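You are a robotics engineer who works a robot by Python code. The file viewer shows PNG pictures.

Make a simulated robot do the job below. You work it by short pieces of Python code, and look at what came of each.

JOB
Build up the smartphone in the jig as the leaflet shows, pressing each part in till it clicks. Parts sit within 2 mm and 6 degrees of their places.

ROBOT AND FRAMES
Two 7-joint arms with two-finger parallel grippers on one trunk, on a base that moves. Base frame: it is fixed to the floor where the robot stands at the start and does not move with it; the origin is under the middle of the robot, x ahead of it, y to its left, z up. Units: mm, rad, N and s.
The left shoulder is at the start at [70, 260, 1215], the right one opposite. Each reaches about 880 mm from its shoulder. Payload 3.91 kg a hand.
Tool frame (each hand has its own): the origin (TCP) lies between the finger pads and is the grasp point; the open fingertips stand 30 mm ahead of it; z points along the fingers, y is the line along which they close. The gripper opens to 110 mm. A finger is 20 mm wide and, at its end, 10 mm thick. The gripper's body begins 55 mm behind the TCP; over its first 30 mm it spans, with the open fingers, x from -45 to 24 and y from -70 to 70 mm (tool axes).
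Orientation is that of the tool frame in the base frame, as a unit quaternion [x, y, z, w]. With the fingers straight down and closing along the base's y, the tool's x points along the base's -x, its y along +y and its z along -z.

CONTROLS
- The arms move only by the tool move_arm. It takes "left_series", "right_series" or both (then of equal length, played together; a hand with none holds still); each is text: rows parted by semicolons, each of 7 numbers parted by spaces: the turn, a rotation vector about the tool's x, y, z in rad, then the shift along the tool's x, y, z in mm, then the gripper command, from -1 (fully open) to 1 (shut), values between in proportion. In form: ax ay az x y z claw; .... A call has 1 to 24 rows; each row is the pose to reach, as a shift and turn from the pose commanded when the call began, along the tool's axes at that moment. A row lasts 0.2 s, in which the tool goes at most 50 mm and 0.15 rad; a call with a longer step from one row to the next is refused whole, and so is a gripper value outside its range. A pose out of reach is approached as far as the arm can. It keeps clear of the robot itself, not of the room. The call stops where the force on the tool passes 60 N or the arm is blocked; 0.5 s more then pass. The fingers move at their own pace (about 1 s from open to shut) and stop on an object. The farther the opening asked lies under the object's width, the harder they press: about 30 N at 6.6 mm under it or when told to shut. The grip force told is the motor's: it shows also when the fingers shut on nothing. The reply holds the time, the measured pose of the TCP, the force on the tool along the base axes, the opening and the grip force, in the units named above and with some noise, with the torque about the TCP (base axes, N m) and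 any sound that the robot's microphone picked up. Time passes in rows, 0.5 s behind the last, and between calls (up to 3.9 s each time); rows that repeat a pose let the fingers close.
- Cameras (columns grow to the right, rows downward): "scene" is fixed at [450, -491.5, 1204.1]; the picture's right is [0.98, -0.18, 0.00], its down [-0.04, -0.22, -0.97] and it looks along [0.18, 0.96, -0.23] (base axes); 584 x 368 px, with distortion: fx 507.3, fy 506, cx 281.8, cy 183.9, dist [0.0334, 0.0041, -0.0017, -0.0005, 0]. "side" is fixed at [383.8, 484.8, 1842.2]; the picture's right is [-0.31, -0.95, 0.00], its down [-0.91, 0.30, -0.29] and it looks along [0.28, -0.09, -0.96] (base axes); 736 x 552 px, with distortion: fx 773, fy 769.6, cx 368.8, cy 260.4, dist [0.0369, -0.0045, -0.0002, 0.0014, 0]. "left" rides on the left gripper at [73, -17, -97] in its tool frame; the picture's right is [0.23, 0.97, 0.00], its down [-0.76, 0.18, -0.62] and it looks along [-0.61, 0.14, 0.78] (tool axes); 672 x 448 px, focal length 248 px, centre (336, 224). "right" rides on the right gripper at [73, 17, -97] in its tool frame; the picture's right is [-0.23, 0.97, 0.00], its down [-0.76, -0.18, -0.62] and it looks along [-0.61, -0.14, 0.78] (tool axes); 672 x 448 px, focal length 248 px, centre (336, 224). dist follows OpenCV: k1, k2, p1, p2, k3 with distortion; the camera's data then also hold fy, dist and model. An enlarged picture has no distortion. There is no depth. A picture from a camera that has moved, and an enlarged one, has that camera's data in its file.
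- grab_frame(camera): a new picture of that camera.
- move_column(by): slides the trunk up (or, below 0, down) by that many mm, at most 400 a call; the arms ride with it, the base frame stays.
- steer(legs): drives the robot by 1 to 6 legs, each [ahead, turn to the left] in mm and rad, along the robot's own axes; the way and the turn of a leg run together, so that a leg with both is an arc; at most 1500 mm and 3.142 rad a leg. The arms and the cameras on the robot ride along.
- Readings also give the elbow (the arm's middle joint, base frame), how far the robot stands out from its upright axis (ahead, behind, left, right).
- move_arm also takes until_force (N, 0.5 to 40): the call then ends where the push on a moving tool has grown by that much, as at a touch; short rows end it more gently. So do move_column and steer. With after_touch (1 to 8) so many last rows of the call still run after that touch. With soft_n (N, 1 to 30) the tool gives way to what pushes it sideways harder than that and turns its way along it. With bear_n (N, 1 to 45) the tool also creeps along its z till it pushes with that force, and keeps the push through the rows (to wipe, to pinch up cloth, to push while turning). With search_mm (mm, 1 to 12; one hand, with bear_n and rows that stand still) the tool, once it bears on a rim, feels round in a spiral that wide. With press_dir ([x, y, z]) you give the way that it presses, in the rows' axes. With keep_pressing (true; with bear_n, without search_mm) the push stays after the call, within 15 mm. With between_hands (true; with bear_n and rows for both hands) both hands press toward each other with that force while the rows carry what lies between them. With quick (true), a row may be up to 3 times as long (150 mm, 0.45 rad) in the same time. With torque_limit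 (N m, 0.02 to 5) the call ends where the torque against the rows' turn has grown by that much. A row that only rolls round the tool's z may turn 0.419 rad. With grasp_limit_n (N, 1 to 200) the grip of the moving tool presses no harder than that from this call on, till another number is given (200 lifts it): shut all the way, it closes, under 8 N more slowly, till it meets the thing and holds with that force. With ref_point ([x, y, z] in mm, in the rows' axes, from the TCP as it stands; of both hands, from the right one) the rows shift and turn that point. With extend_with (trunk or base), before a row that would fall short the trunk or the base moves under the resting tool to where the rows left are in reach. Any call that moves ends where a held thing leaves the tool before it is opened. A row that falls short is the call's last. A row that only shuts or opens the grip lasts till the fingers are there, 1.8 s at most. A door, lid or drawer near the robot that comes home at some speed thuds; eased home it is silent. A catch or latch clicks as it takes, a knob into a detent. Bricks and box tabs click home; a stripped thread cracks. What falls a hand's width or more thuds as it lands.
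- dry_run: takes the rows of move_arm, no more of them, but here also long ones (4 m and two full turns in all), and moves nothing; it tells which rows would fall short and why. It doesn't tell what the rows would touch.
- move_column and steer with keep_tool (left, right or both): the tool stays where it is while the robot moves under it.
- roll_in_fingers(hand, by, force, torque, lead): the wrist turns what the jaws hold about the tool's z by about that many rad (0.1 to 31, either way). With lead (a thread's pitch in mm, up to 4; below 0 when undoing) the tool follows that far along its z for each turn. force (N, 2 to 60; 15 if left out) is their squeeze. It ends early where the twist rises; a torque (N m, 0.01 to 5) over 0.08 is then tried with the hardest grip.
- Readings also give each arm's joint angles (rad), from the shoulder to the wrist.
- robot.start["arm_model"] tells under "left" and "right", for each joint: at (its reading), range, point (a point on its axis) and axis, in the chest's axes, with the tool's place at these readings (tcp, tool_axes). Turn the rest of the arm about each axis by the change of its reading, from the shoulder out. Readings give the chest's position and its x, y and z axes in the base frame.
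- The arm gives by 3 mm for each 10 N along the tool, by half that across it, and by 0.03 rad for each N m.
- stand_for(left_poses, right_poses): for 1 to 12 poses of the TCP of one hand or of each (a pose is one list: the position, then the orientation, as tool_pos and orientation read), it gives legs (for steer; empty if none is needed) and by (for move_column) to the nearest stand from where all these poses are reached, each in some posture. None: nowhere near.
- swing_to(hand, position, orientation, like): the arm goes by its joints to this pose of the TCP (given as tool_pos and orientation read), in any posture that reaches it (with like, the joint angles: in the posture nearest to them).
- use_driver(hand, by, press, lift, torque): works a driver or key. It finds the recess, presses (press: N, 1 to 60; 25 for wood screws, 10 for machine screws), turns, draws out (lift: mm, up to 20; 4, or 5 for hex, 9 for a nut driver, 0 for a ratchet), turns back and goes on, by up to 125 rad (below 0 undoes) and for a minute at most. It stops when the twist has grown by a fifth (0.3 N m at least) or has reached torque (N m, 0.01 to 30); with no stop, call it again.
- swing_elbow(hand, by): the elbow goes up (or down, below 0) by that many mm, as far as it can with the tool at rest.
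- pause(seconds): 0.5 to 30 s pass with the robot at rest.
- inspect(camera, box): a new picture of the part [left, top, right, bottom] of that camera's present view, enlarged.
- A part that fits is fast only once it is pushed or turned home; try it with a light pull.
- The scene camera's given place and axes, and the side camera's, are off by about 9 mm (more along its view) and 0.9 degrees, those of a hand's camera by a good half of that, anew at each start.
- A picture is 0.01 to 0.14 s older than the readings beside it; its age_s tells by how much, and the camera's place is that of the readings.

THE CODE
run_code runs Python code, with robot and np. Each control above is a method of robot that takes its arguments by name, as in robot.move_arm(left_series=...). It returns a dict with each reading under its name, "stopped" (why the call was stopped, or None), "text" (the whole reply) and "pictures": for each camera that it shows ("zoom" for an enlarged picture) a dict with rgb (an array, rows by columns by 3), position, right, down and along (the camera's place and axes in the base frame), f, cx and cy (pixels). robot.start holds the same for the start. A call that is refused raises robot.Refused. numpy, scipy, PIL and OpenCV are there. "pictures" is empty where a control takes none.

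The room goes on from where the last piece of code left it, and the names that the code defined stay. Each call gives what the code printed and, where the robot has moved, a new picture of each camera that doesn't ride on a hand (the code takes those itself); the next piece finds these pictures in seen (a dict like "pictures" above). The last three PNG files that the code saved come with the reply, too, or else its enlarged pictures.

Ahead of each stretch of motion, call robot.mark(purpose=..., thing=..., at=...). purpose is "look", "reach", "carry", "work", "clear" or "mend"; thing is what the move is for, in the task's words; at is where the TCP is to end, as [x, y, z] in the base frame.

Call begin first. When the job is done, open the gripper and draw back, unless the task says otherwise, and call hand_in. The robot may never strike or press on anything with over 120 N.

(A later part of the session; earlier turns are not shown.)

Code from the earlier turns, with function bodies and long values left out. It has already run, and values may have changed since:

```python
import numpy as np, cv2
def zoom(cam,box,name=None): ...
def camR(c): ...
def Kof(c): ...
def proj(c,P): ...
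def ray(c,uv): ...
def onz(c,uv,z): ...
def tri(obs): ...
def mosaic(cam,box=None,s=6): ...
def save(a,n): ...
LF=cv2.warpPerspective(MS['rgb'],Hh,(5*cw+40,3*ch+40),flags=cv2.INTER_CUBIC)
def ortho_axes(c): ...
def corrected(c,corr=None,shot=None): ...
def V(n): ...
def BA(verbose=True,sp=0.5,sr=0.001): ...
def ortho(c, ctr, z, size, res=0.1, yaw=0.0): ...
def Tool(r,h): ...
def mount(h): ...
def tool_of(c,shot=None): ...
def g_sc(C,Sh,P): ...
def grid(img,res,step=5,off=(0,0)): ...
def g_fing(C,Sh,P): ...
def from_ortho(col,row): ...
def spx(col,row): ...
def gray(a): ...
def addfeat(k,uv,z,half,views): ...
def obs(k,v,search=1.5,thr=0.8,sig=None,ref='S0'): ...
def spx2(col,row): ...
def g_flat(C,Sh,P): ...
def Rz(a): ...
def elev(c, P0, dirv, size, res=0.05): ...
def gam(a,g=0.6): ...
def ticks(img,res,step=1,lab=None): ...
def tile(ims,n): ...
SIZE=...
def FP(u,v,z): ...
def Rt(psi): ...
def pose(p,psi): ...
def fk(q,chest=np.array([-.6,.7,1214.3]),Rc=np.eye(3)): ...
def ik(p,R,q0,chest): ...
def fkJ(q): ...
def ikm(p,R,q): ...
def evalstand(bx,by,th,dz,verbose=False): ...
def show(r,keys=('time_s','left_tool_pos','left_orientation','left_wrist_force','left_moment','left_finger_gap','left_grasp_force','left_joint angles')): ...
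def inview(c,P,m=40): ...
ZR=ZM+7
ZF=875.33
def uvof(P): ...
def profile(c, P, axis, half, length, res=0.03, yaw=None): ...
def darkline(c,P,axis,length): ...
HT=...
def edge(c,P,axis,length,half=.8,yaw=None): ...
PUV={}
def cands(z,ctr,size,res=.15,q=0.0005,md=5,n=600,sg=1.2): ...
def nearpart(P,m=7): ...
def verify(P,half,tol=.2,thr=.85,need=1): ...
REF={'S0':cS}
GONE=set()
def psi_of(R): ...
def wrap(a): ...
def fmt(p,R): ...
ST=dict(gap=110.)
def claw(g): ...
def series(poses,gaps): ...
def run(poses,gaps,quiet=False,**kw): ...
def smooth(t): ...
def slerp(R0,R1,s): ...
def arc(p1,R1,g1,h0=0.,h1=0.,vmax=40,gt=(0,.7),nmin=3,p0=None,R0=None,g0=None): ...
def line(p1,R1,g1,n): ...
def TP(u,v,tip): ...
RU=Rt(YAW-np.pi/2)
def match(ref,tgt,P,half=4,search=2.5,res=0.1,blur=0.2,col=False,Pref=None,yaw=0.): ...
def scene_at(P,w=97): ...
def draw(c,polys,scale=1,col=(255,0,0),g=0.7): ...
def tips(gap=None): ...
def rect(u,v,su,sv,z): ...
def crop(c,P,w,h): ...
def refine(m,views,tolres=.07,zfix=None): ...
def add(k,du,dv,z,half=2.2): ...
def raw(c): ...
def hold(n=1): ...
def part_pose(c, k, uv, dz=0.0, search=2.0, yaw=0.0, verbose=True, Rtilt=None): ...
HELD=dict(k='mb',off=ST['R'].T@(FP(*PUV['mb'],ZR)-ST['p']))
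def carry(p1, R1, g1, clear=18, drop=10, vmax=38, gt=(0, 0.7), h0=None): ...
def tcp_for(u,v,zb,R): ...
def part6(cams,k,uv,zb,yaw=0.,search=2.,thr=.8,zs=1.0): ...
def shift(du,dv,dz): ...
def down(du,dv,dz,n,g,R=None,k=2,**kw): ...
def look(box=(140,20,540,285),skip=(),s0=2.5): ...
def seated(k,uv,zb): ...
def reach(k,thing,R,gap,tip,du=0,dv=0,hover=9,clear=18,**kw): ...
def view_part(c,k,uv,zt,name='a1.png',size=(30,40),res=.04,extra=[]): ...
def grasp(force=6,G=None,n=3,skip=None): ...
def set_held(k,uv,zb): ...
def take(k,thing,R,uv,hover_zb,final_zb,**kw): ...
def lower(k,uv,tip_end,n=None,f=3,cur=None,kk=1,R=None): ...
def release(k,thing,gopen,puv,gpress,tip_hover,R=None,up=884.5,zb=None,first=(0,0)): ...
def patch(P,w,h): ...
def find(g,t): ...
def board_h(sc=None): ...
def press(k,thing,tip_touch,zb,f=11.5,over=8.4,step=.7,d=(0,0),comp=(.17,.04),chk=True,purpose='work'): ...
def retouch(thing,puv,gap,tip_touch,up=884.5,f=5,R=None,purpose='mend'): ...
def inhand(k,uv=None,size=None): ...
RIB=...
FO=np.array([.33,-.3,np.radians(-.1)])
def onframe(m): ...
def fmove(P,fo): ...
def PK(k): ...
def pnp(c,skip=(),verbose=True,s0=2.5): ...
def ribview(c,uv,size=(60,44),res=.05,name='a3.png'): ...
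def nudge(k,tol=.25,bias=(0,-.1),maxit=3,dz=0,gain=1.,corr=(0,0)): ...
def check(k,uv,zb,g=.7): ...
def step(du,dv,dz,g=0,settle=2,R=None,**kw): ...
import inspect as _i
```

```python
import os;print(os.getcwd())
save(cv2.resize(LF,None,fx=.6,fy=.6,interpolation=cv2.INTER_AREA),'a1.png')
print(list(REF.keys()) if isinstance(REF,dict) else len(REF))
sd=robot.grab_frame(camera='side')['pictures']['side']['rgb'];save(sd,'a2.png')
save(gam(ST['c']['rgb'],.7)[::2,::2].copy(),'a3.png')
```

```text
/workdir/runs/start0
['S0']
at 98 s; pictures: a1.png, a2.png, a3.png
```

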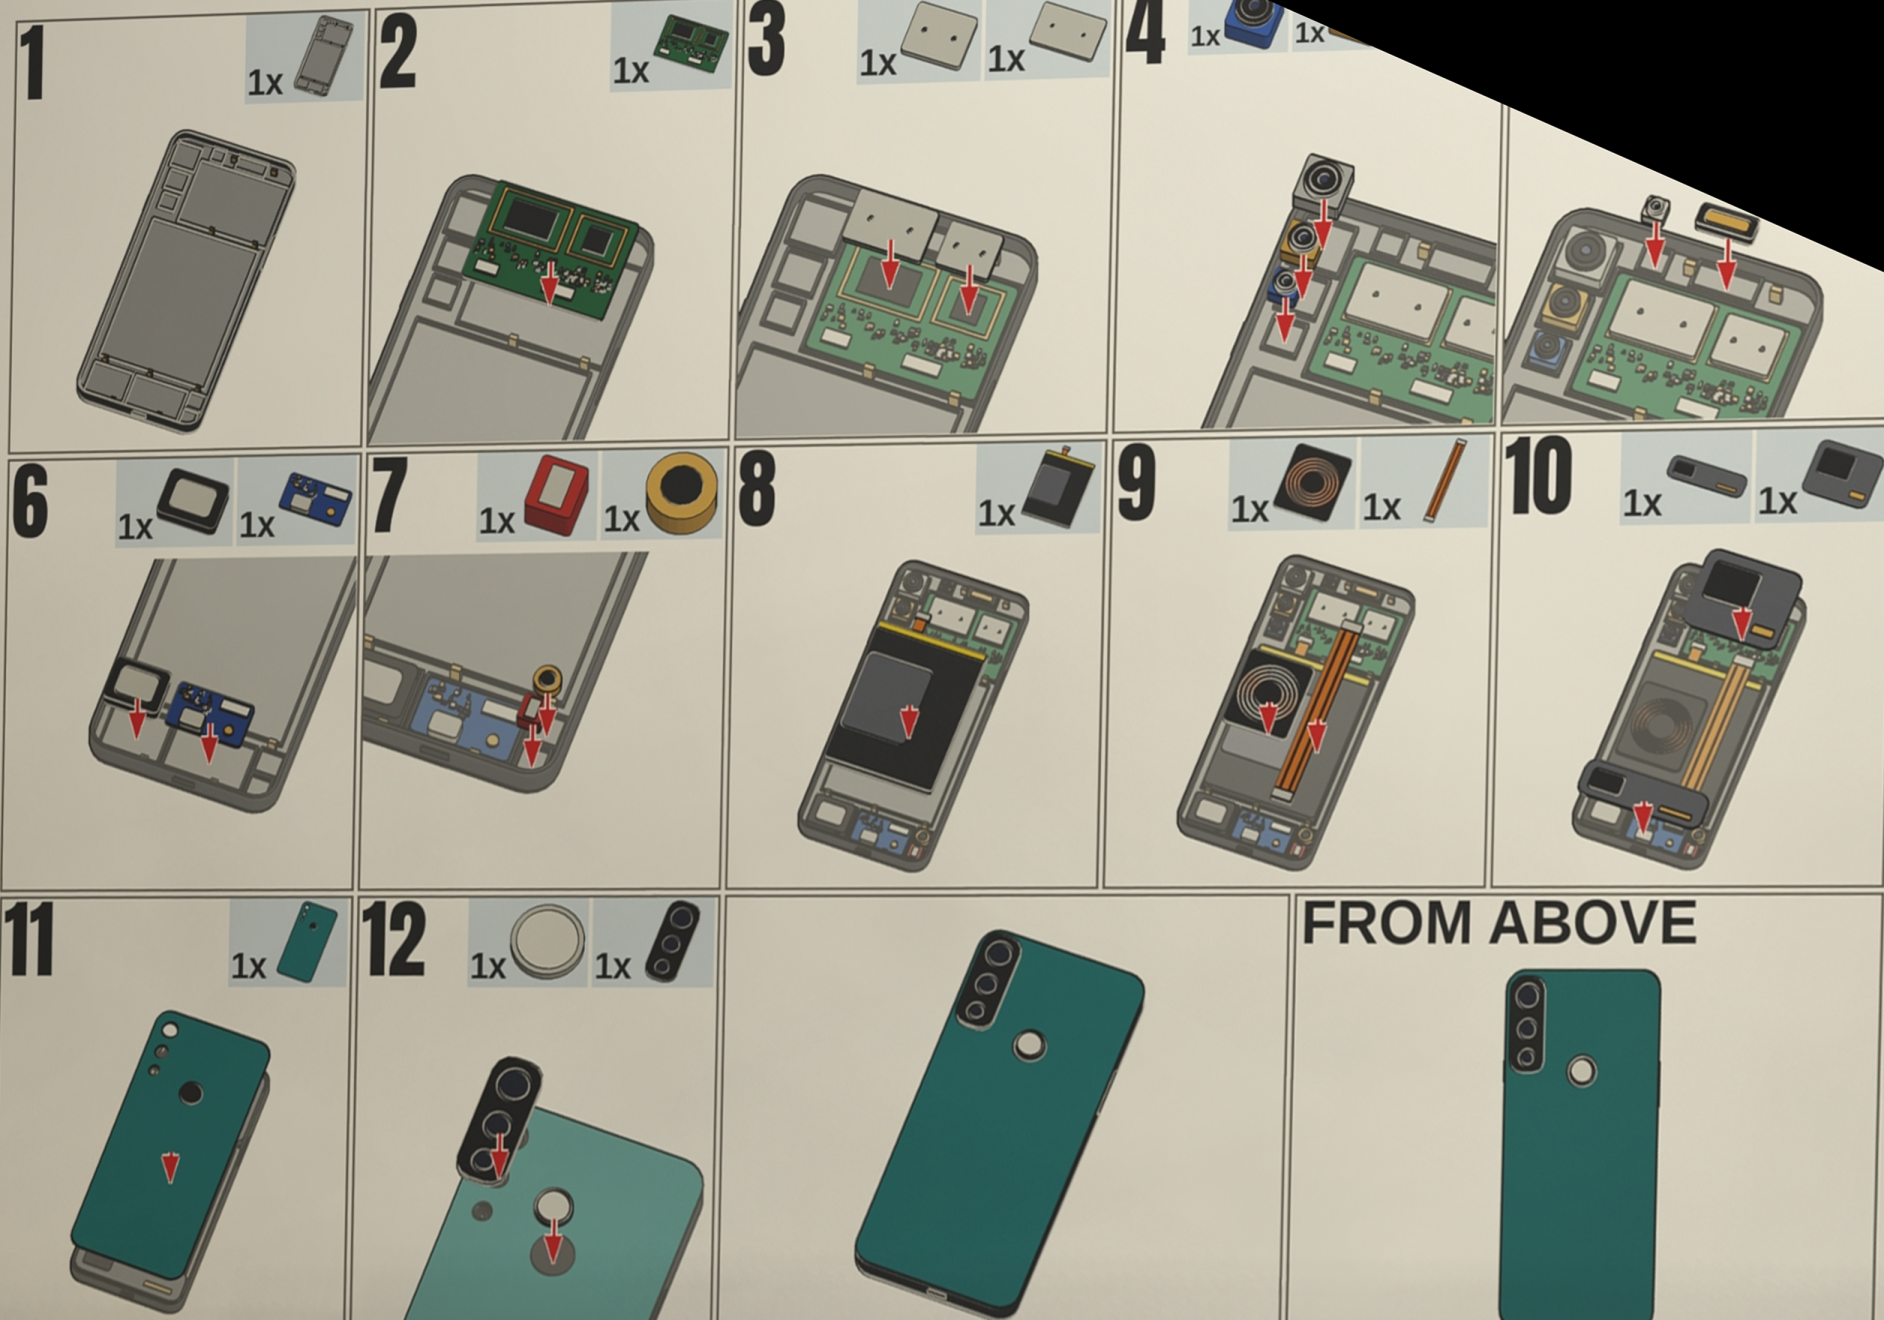

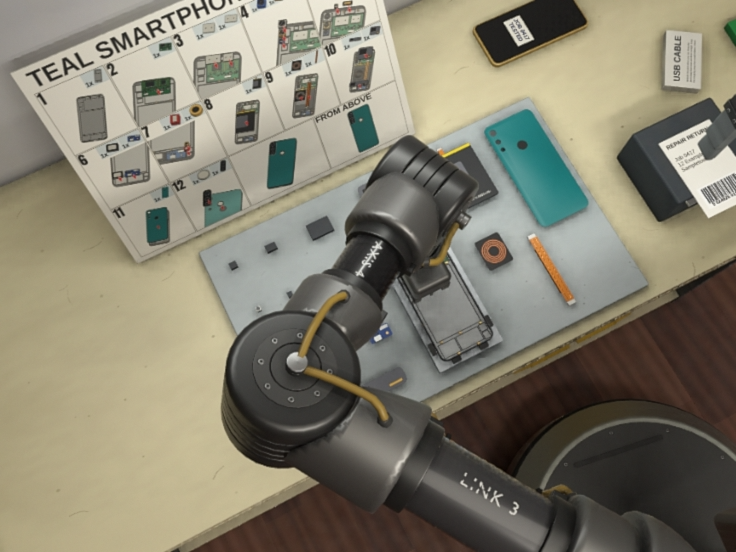

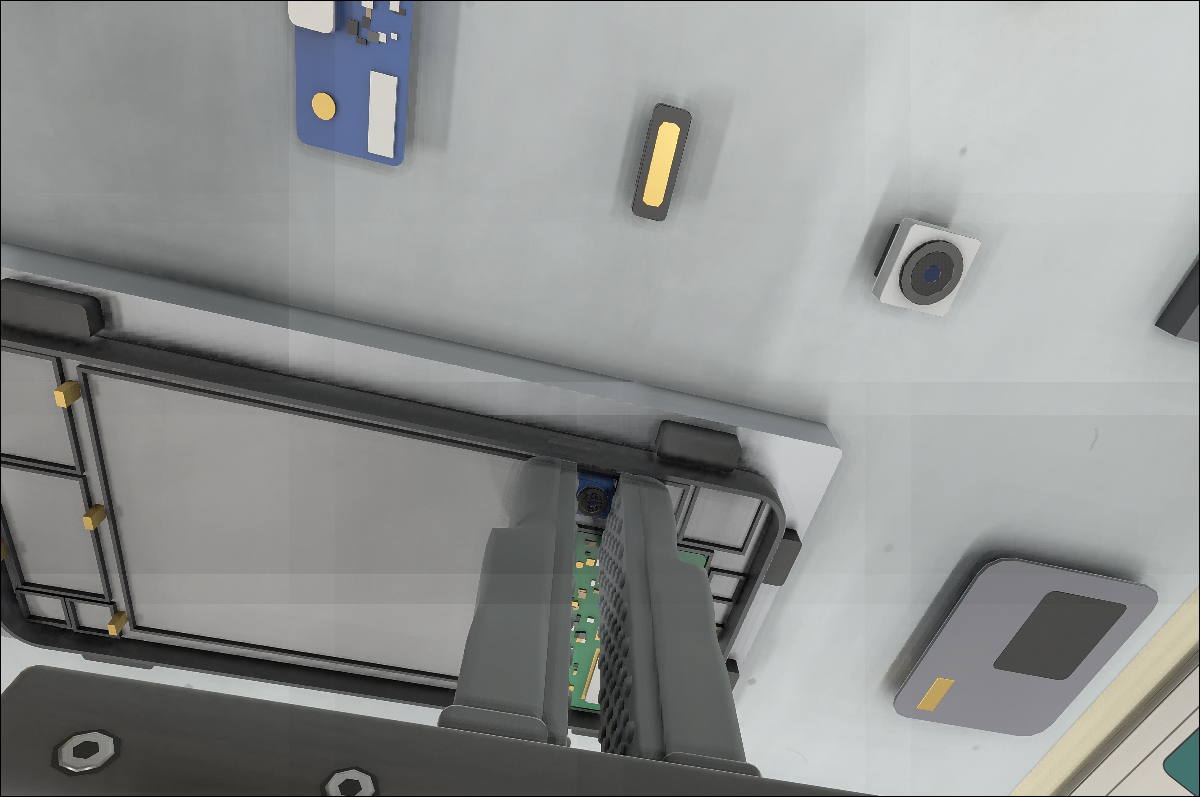

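```python
p0,R0=ST['p'].copy(),ST['R'].copy()
robot.mark(purpose='clear',thing='blue camera',at=[float(x) for x in p0+[0,0,8]])
p1=p0+[0,0,1.2]
r=run([(p1,R0),(p1,R0),(p1+[0,0,3],R0),(p1+[0,0,10],R0)],[0,11.5,11.5,11.5],grasp_limit_n=8)
ST['p']=ST['p']-[0,0,1.5]
c=reach('camY','gold camera',RU,16,ZR+3.7,dv=-2.6,hover=7,clear=10)
save(view_part(c,'camY',PUV['camY'],ZR+HT['camY'],None,(30,36),.04),'a1.png')
sc=scene_at(FP(*PK('camB'),ZF+3));save(draw(crop(sc,FP(*PK('camB'),ZF+3),260,150),[rect(*PK('camB'),*SIZE['camB'],ZF+HT['camB'])],3.5),'a2.png')
```

```text
t 99.8 | u 41.34 v 24.39 tipz 887.10 psi -90.02 tilt(u,v) 0.32 -0.03 | F [-0.4, 0.3, 0.0] M [0.02, 0.03, 0.05] gap 11.9 grip 0.0 | stopped None ["left joints allow a turn about the tool's z of: [4.189, -1.92]"]
t 101.9 | u 88.38 v 123.29 tipz 875.20 psi -90.18 tilt(u,v) -0.25 -0.06 | F [0.6, -0.3, 0.2] M [0.01, -0.01, 0.0] gap 16.1 grip 0.1 | stopped None ["left joints allow a turn about the tool's z of: [3.84, -2.269]"]
pnp n 24 / 28 {'mat': 19, 'spk': 2, 'motor': 1, 'ear': 1, 'sub': 1} rms 0.84 shot [-0.36  0.24 -0.24 -1.02 -0.11  1.16] FO [-0.2  -0.31  0.11]
   u 87.67 v 122.49 tipz 877.16 psi -90.11 tilt(u,v) -0.14 0.05
   want u 88.72 v 121.82 tipz 871.12 psi -90.00 tilt(u,v) 0.00 0.00
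at 102 s; pictures: scene, side, a1.png, a2.png
```

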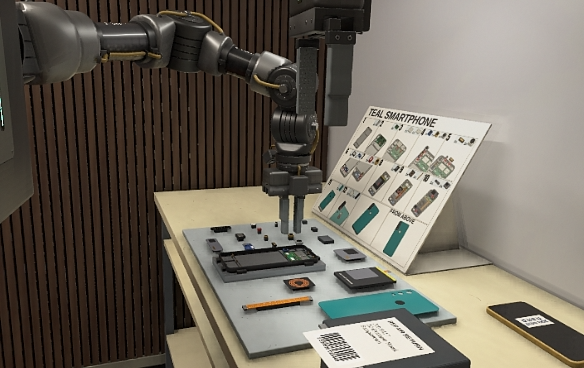

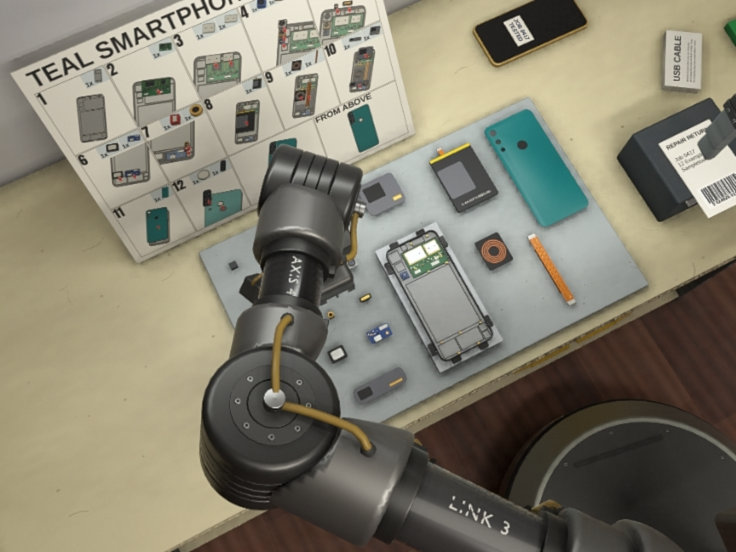

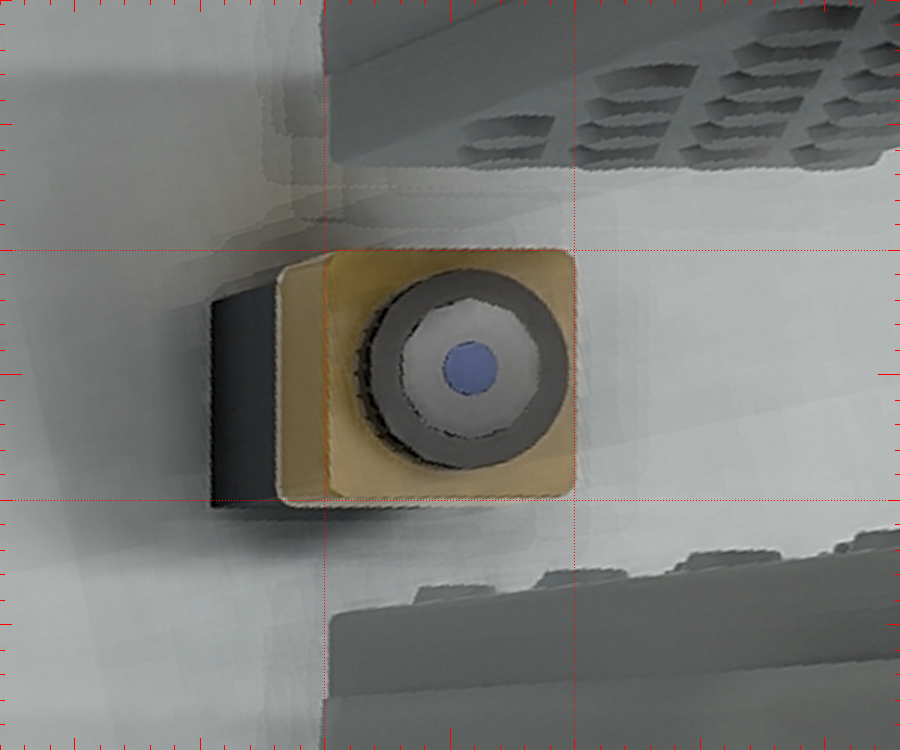

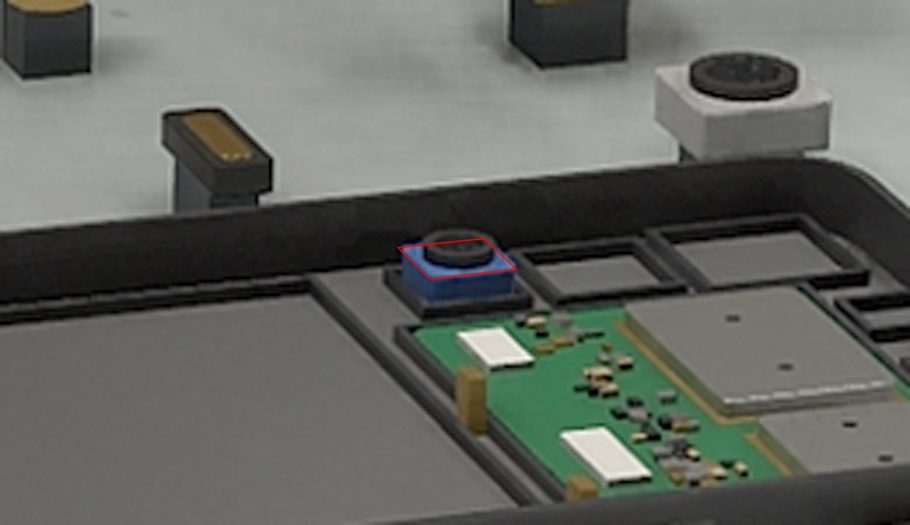

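```python
ps,gs=line(ST['G'],RU,16,3);r=run(ps+[ps[-1]],gs+[16]);c=look()
save(view_part(c,'camY',PUV['camY'],ZR+HT['camY'],None,(30,36),.04),'a1.png')
```

```text
t 102.9 | u 90.14 v 121.69 tipz 870.50 psi -90.18 tilt(u,v) -0.25 -0.06 | F [0.4, 0.0, -0.5] M [0.02, -0.01, 0.0] gap 16.1 grip 0.1 | stopped None ["left joints allow a turn about the tool's z of: [3.84, -2.269]"]
pnp n 22 / 25 {'mat': 18, 'spk': 1, 'motor': 1, 'ear': 1, 'sub': 1} rms 0.85 shot [-0.89  1.26 -0.07 -0.03  0.99  2.92] FO [-0.2  -0.31  0.11]
   u 89.52 v 120.87 tipz 871.56 psi -90.16 tilt(u,v) -0.17 0.01
at 103 s; pictures: scene, side, a1.png
```

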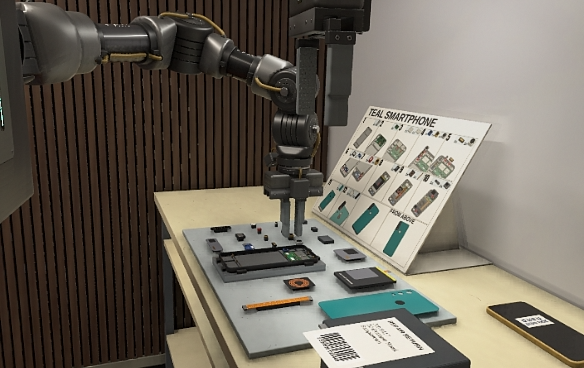

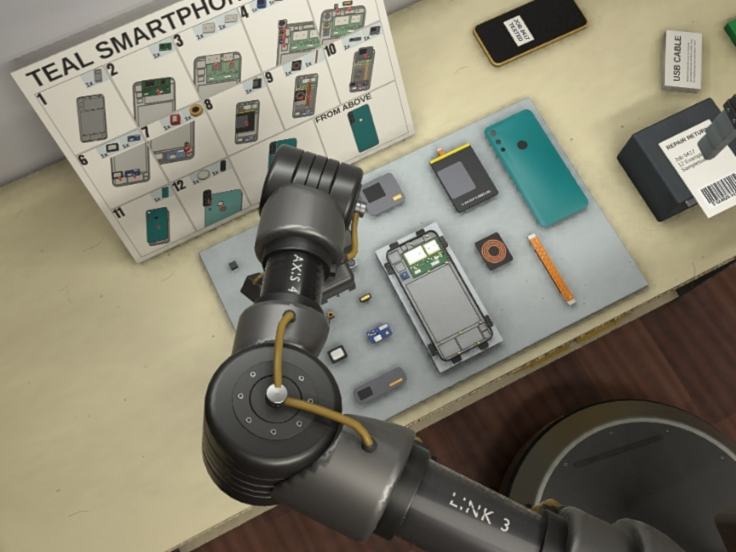

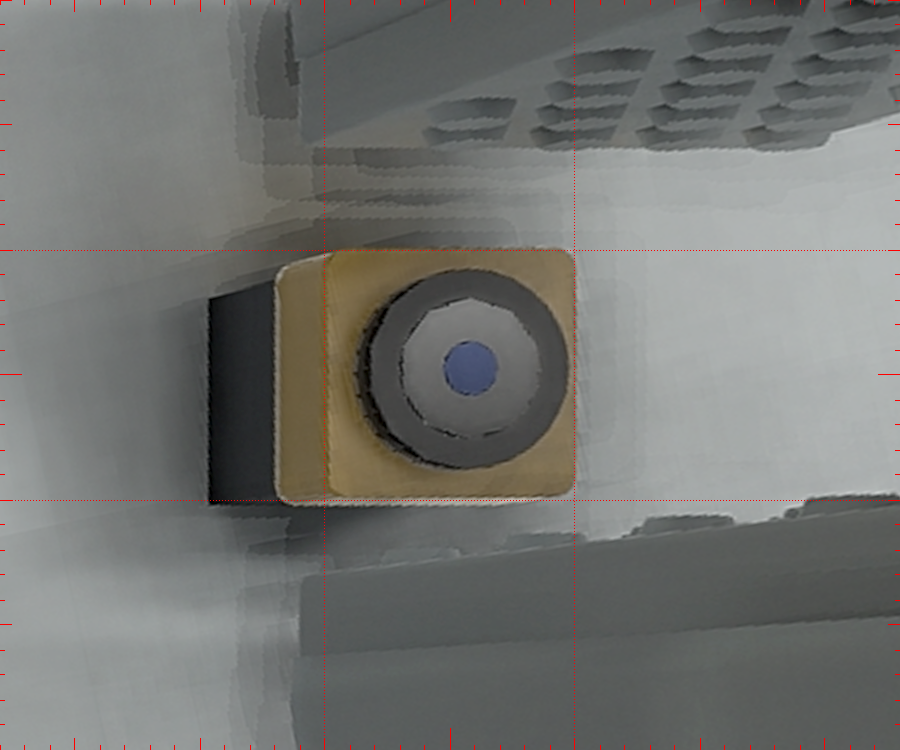

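```python
p=shift(-.3,0,-.65);r=run([(p,ST['R']),(p,ST['R'])],[16,0],grasp_limit_n=7);GONE.add('camY');c=look()
set_held('camY',(ST_u:=uvof(ST['p'])[0],PUV['camY'][1]-.03),ZR)
c=inhand('camY')
```

```text
t 104.0 | u 89.80 v 121.44 tipz 868.90 psi -90.18 tilt(u,v) 0.31 -0.19 | F [-0.2, 1.0, 0.1] M [-0.01, 0.02, 0.03] gap 9.3 grip 16.8 | stopped None ["left joints allow a turn about the tool's z of: [3.84, -2.269]"]
pnp n 20 / 24 {'mat': 16, 'spk': 1, 'motor': 1, 'ear': 1, 'sub': 1} rms 0.67 shot [-0.86  0.77 -0.55 -0.19  0.24  1.83] FO [-0.2  -0.31  0.11]
   u 89.64 v 121.04 tipz 870.93 psi -90.14 tilt(u,v) 0.29 -0.17
held {'k': 'camY', 'off': array([ 3.45, -0.18, 33.5 ])}
pnp n 21 / 24 {'mat': 17, 'spk': 1, 'motor': 1, 'ear': 1, 'sub': 1} rms 0.67 shot [-0.94  0.89 -0.19 -0.19  0.26  1.84] FO [-0.2  -0.31  0.11]
   u 89.65 v 121.07 tipz 870.94 psi -90.12 tilt(u,v) 0.28 -0.17
   part by offset [ 89.64 124.41] zb 867.43 target None
   res 0.025 centre px 479.5 359.5
at 104 s; pictures: scene, side, a1.png, a2.png
```

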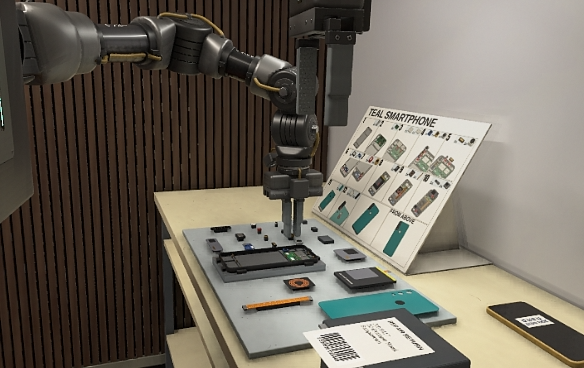

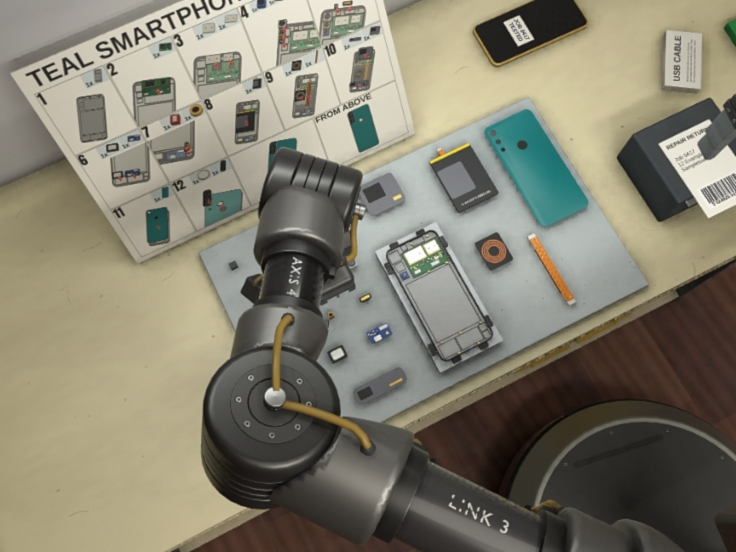

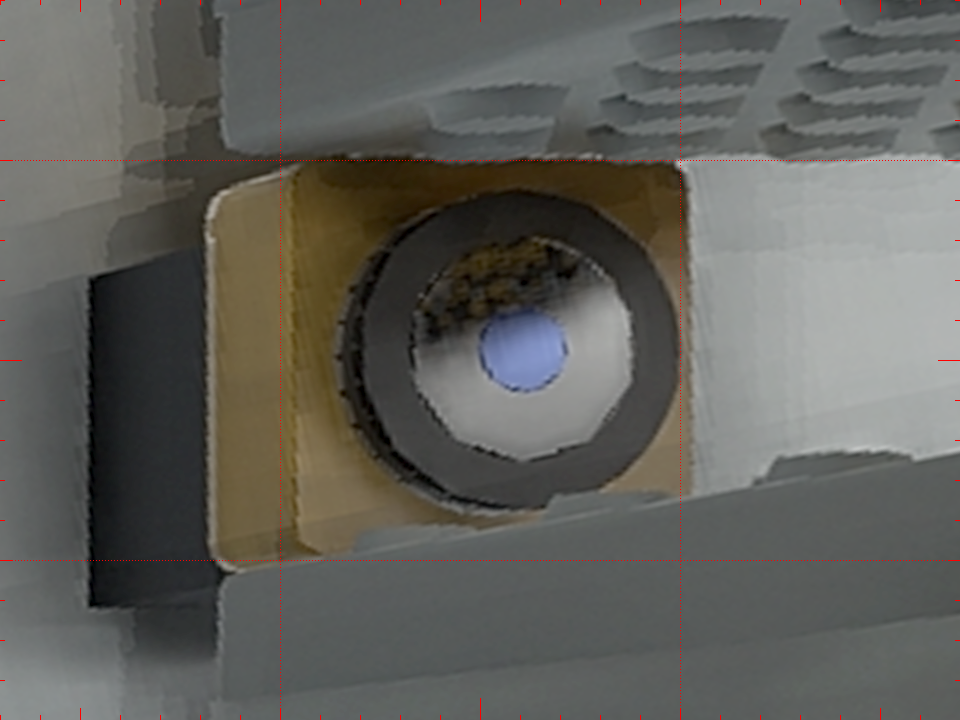

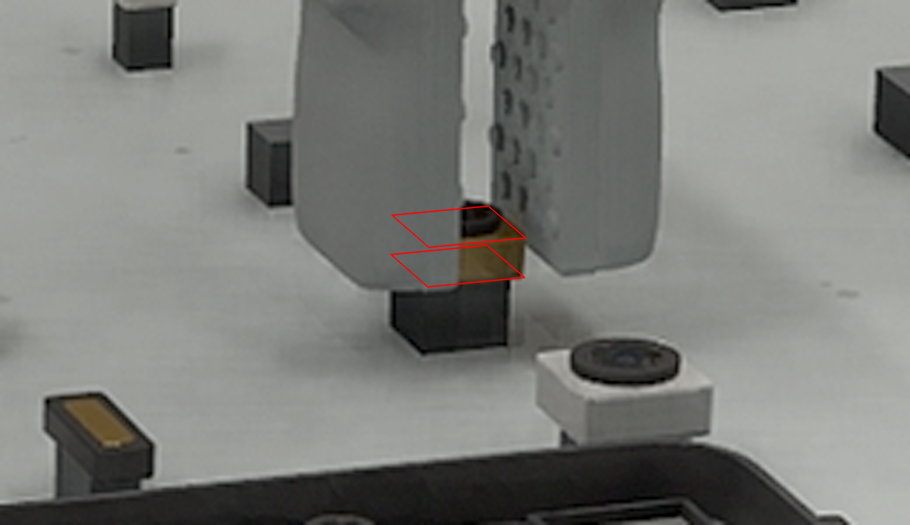

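```python
HELD['off']=HELD['off']+[-.2,0,-.2]
c=take('camY','gold camera',RU,PK('camY'),880.6,877.6,clear=14)
save(ribview(c,PK('camY'),(50,40),.04,None),'a3.png')
```

```text
t 106.0 | u 55.14 v 23.90 tipz 882.10 psi -90.18 tilt(u,v) -0.16 0.01 | F [0.0, 0.1, -0.4] M [-0.04, 0.03, -0.02] gap 9.2 grip 16.5 | stopped None ["left joints allow a turn about the tool's z of: [4.189, -1.92]"]
pnp n 18 / 20 {'mat': 6, 'tc': 4, 'frame': 4, 'jig': 1, 'ear': 1, 'sub': 1, 'shB_in': 1} rms 0.93 shot [-1.23  1.63 -0.98 -1.14 -0.51  1.83] FO [-0.07 -0.35  0.04]
   u 54.60 v 23.51 tipz 883.91 psi -90.05 tilt(u,v) -0.24 -0.04
   part by offset [54.29 26.73] zb 880.61 target [53.79 26.62]
   res 0.025 centre px 479.5 359.5
at 106 s; pictures: scene, side, a1.png, a2.png, a3.png
```

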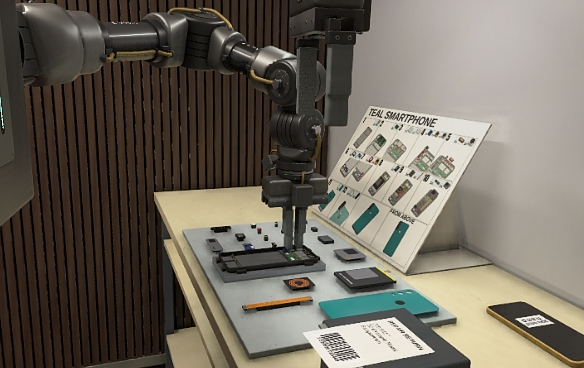

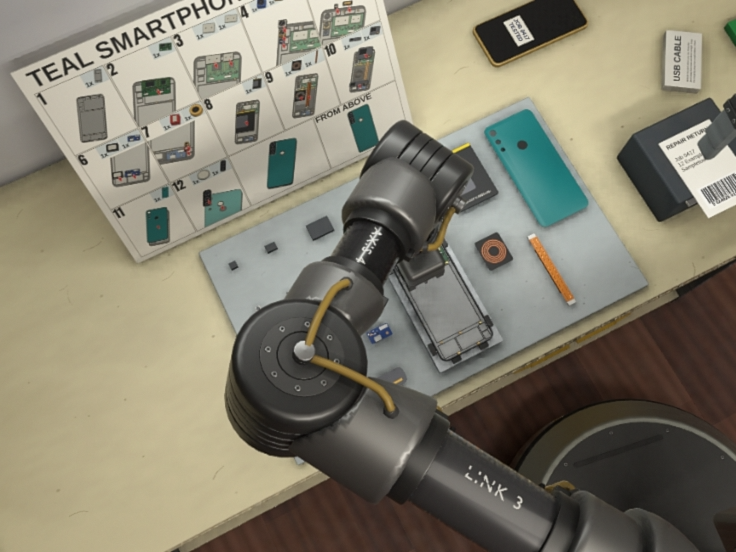

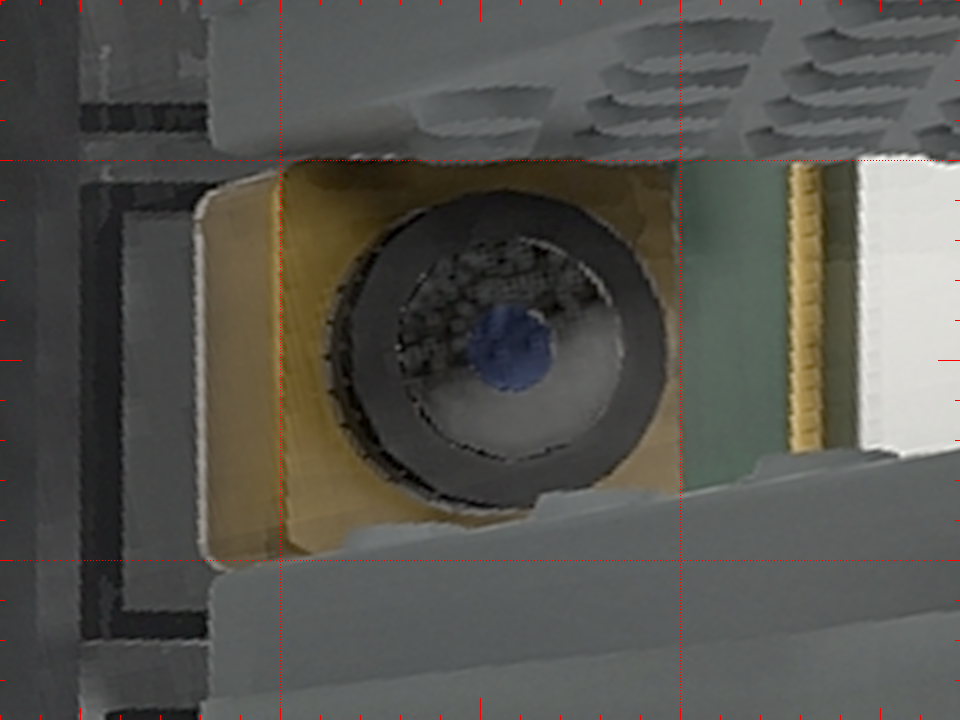

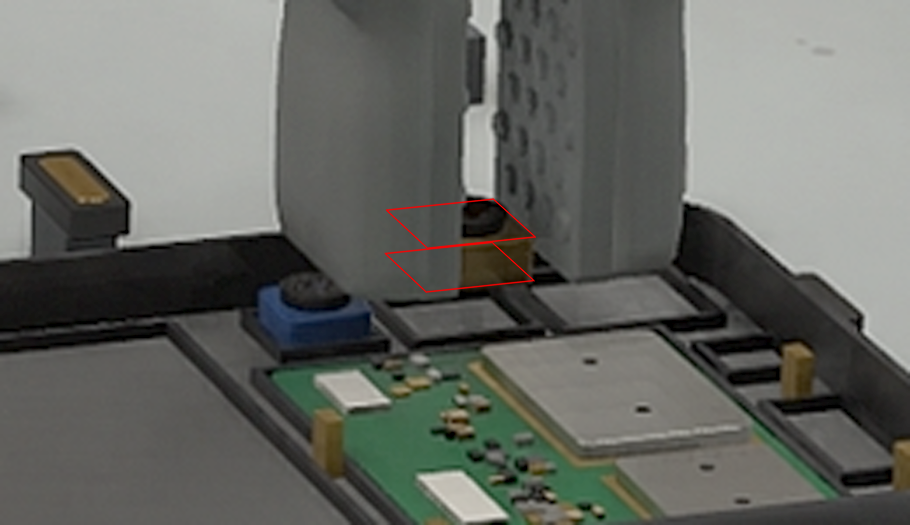

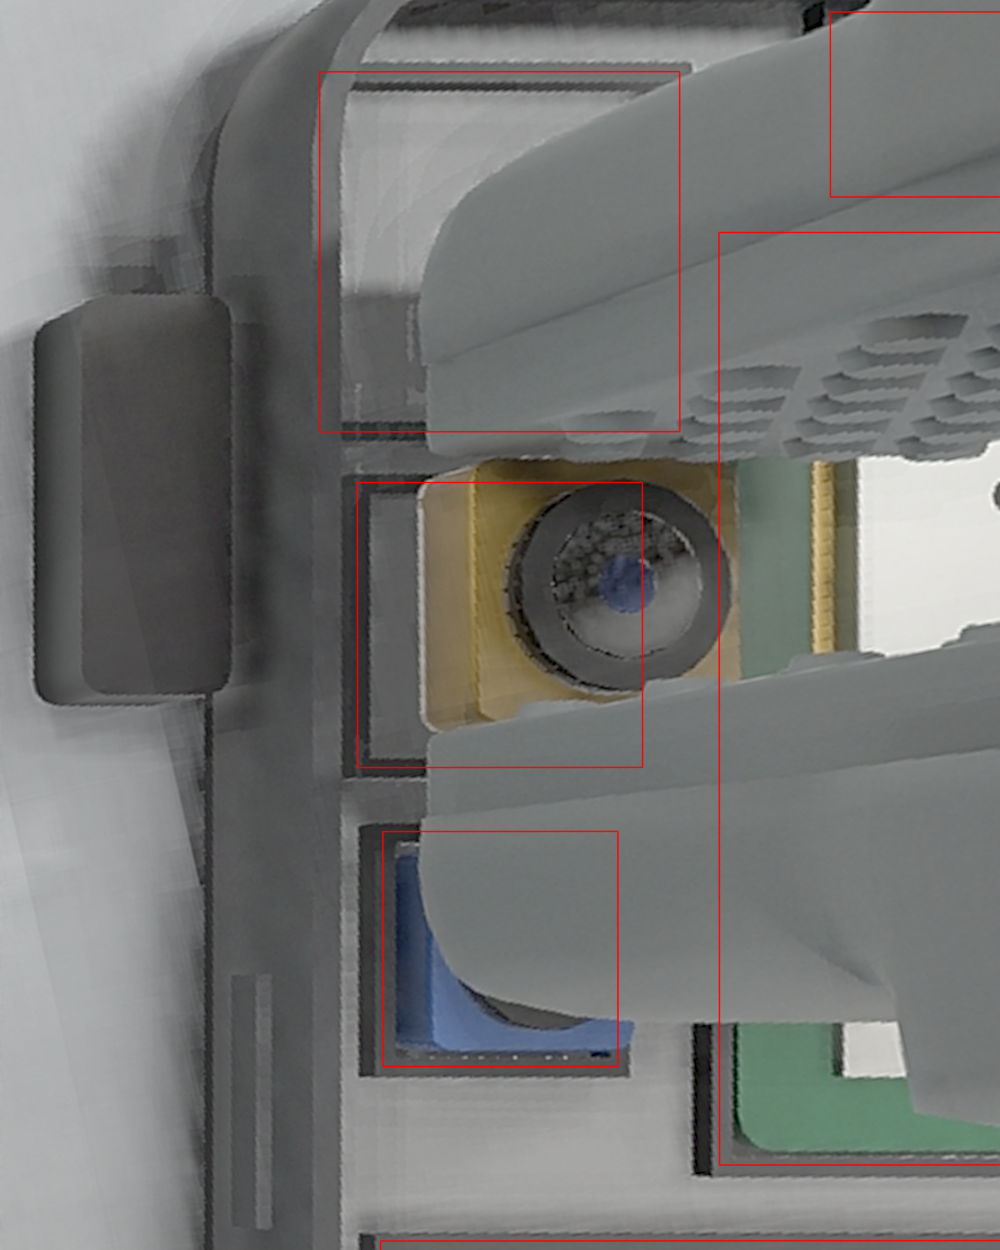

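```python
tg=PK('camY');e=tg-uvof(ST['Pb']);print(tg,e)
ps=[(shift(e[0]*.8,e[1]*.8,-1.3),ST['R']),(shift(e[0]*.8,e[1]*.8,-2.45),ST['R'])]
r=run(ps+[ps[-1]]*2,[0]*4)
c=inhand('camY',PK('camY'));save(ribview(c,PK('camY'),(36,30),.03,None),'a3.png')
```

```text
[53.95 26.51] [-0.33 -0.22]
t 106.9 | u 54.39 v 24.32 tipz 880.80 psi -90.18 tilt(u,v) -0.09 -0.07 | F [1.4, -0.4, 0.7] M [0.01, 0.02, 0.01] gap 9.2 grip 16.5 | stopped None ["left joints allow a turn about the tool's z of: [4.189, -1.92]"]
pnp n 15 / 18 {'mat': 6, 'tc': 4, 'frame': 3, 'ear': 1, 'sub': 1} rms 0.72 shot [-1.57  2.93 -0.25 -1.15  0.05  1.62] FO [-0.06 -0.34 -0.01]
   u 54.07 v 23.85 tipz 881.31 psi -90.07 tilt(u,v) -0.22 -0.05
   part by offset [53.77 27.07] zb 878.01 target [53.95 26.51]
   res 0.025 centre px 479.5 359.5
at 107 s; pictures: scene, side, a1.png, a2.png, a3.png
```

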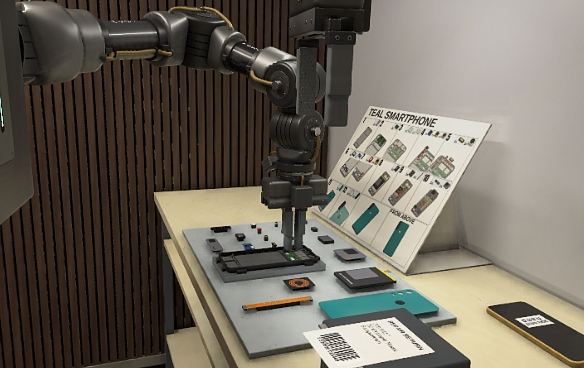

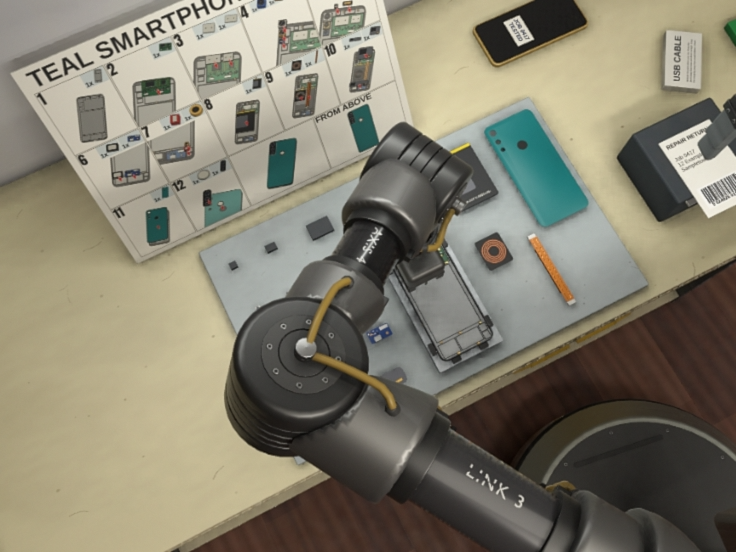

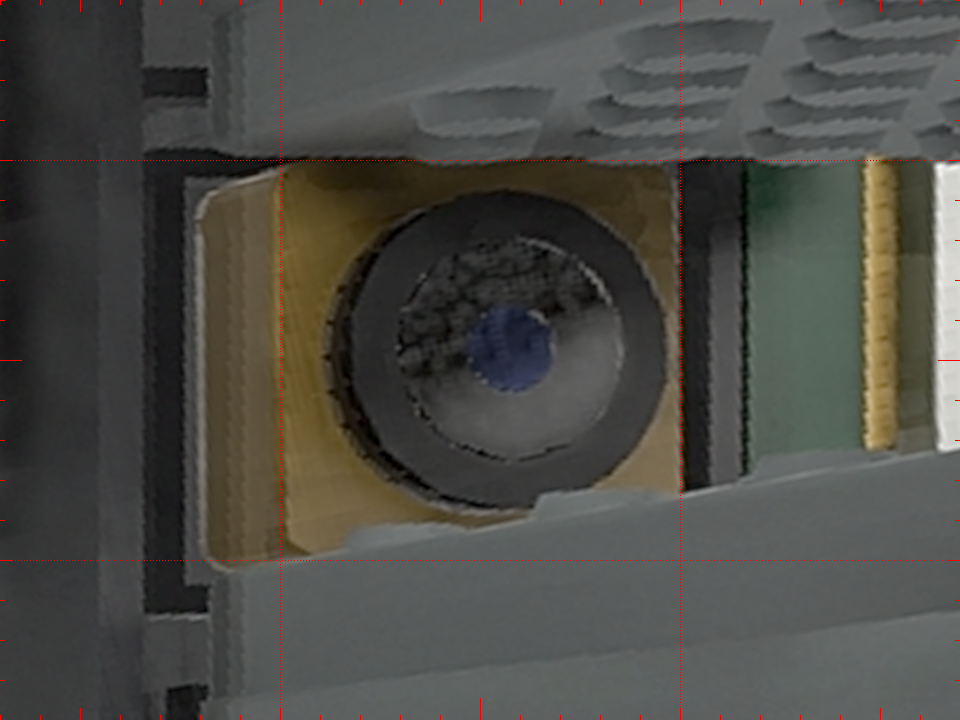

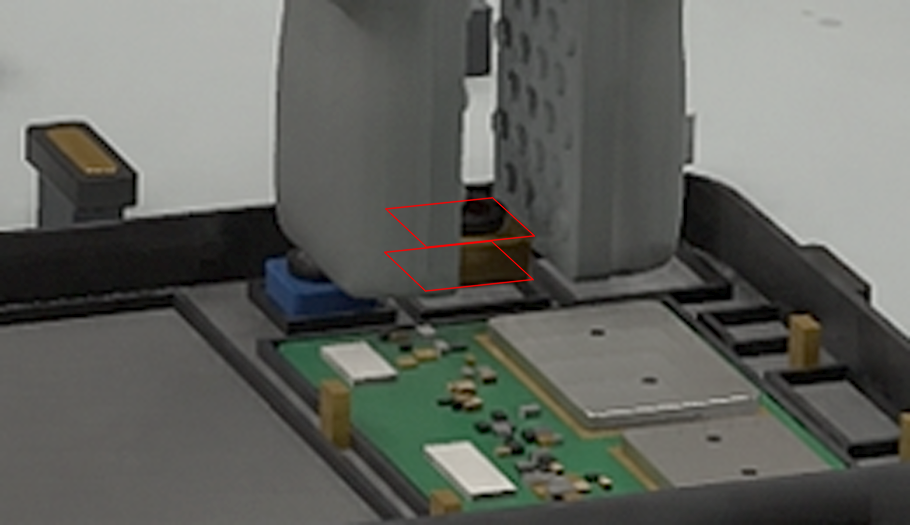

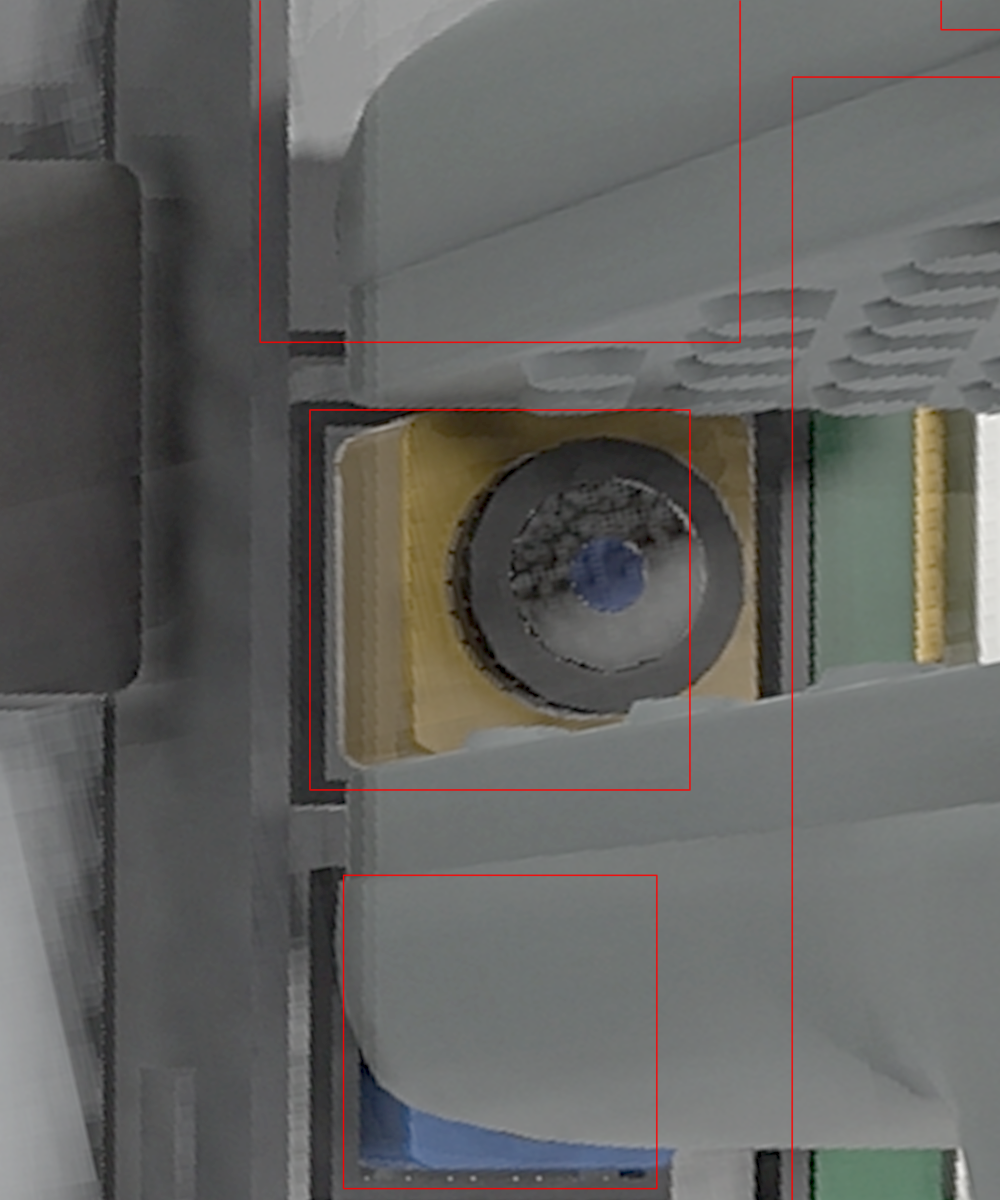

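```python
r=step(.12,-.5,0)
c=inhand('camY',PK('camY'));save(ribview(c,PK('camY'),(36,30),.03,None),'a3.png')
```

```text
t 107.6 | u 54.25 v 23.43 tipz 879.90 psi -90.18 tilt(u,v) -0.16 0.01 | F [-0.7, 1.3, 0.7] M [0.04, 0.01, -0.01] gap 9.2 grip 16.7 | stopped None ["left joints allow a turn about the tool's z of: [4.189, -1.92]"]
pnp n 15 / 18 {'mat': 6, 'tc': 4, 'frame': 3, 'ear': 1, 'sub': 1} rms 0.66 shot [-1.46  0.87 -0.48 -0.63 -0.03  1.82] FO [-0.05 -0.35 -0.04]
   u 54.54 v 23.05 tipz 881.34 psi -90.06 tilt(u,v) -0.28 -0.00
   part by offset [54.2  26.29] zb 878.04 target [53.98 26.47]
   res 0.025 centre px 479.5 359.5
at 108 s; pictures: scene, side, a1.png, a2.png, a3.png
```

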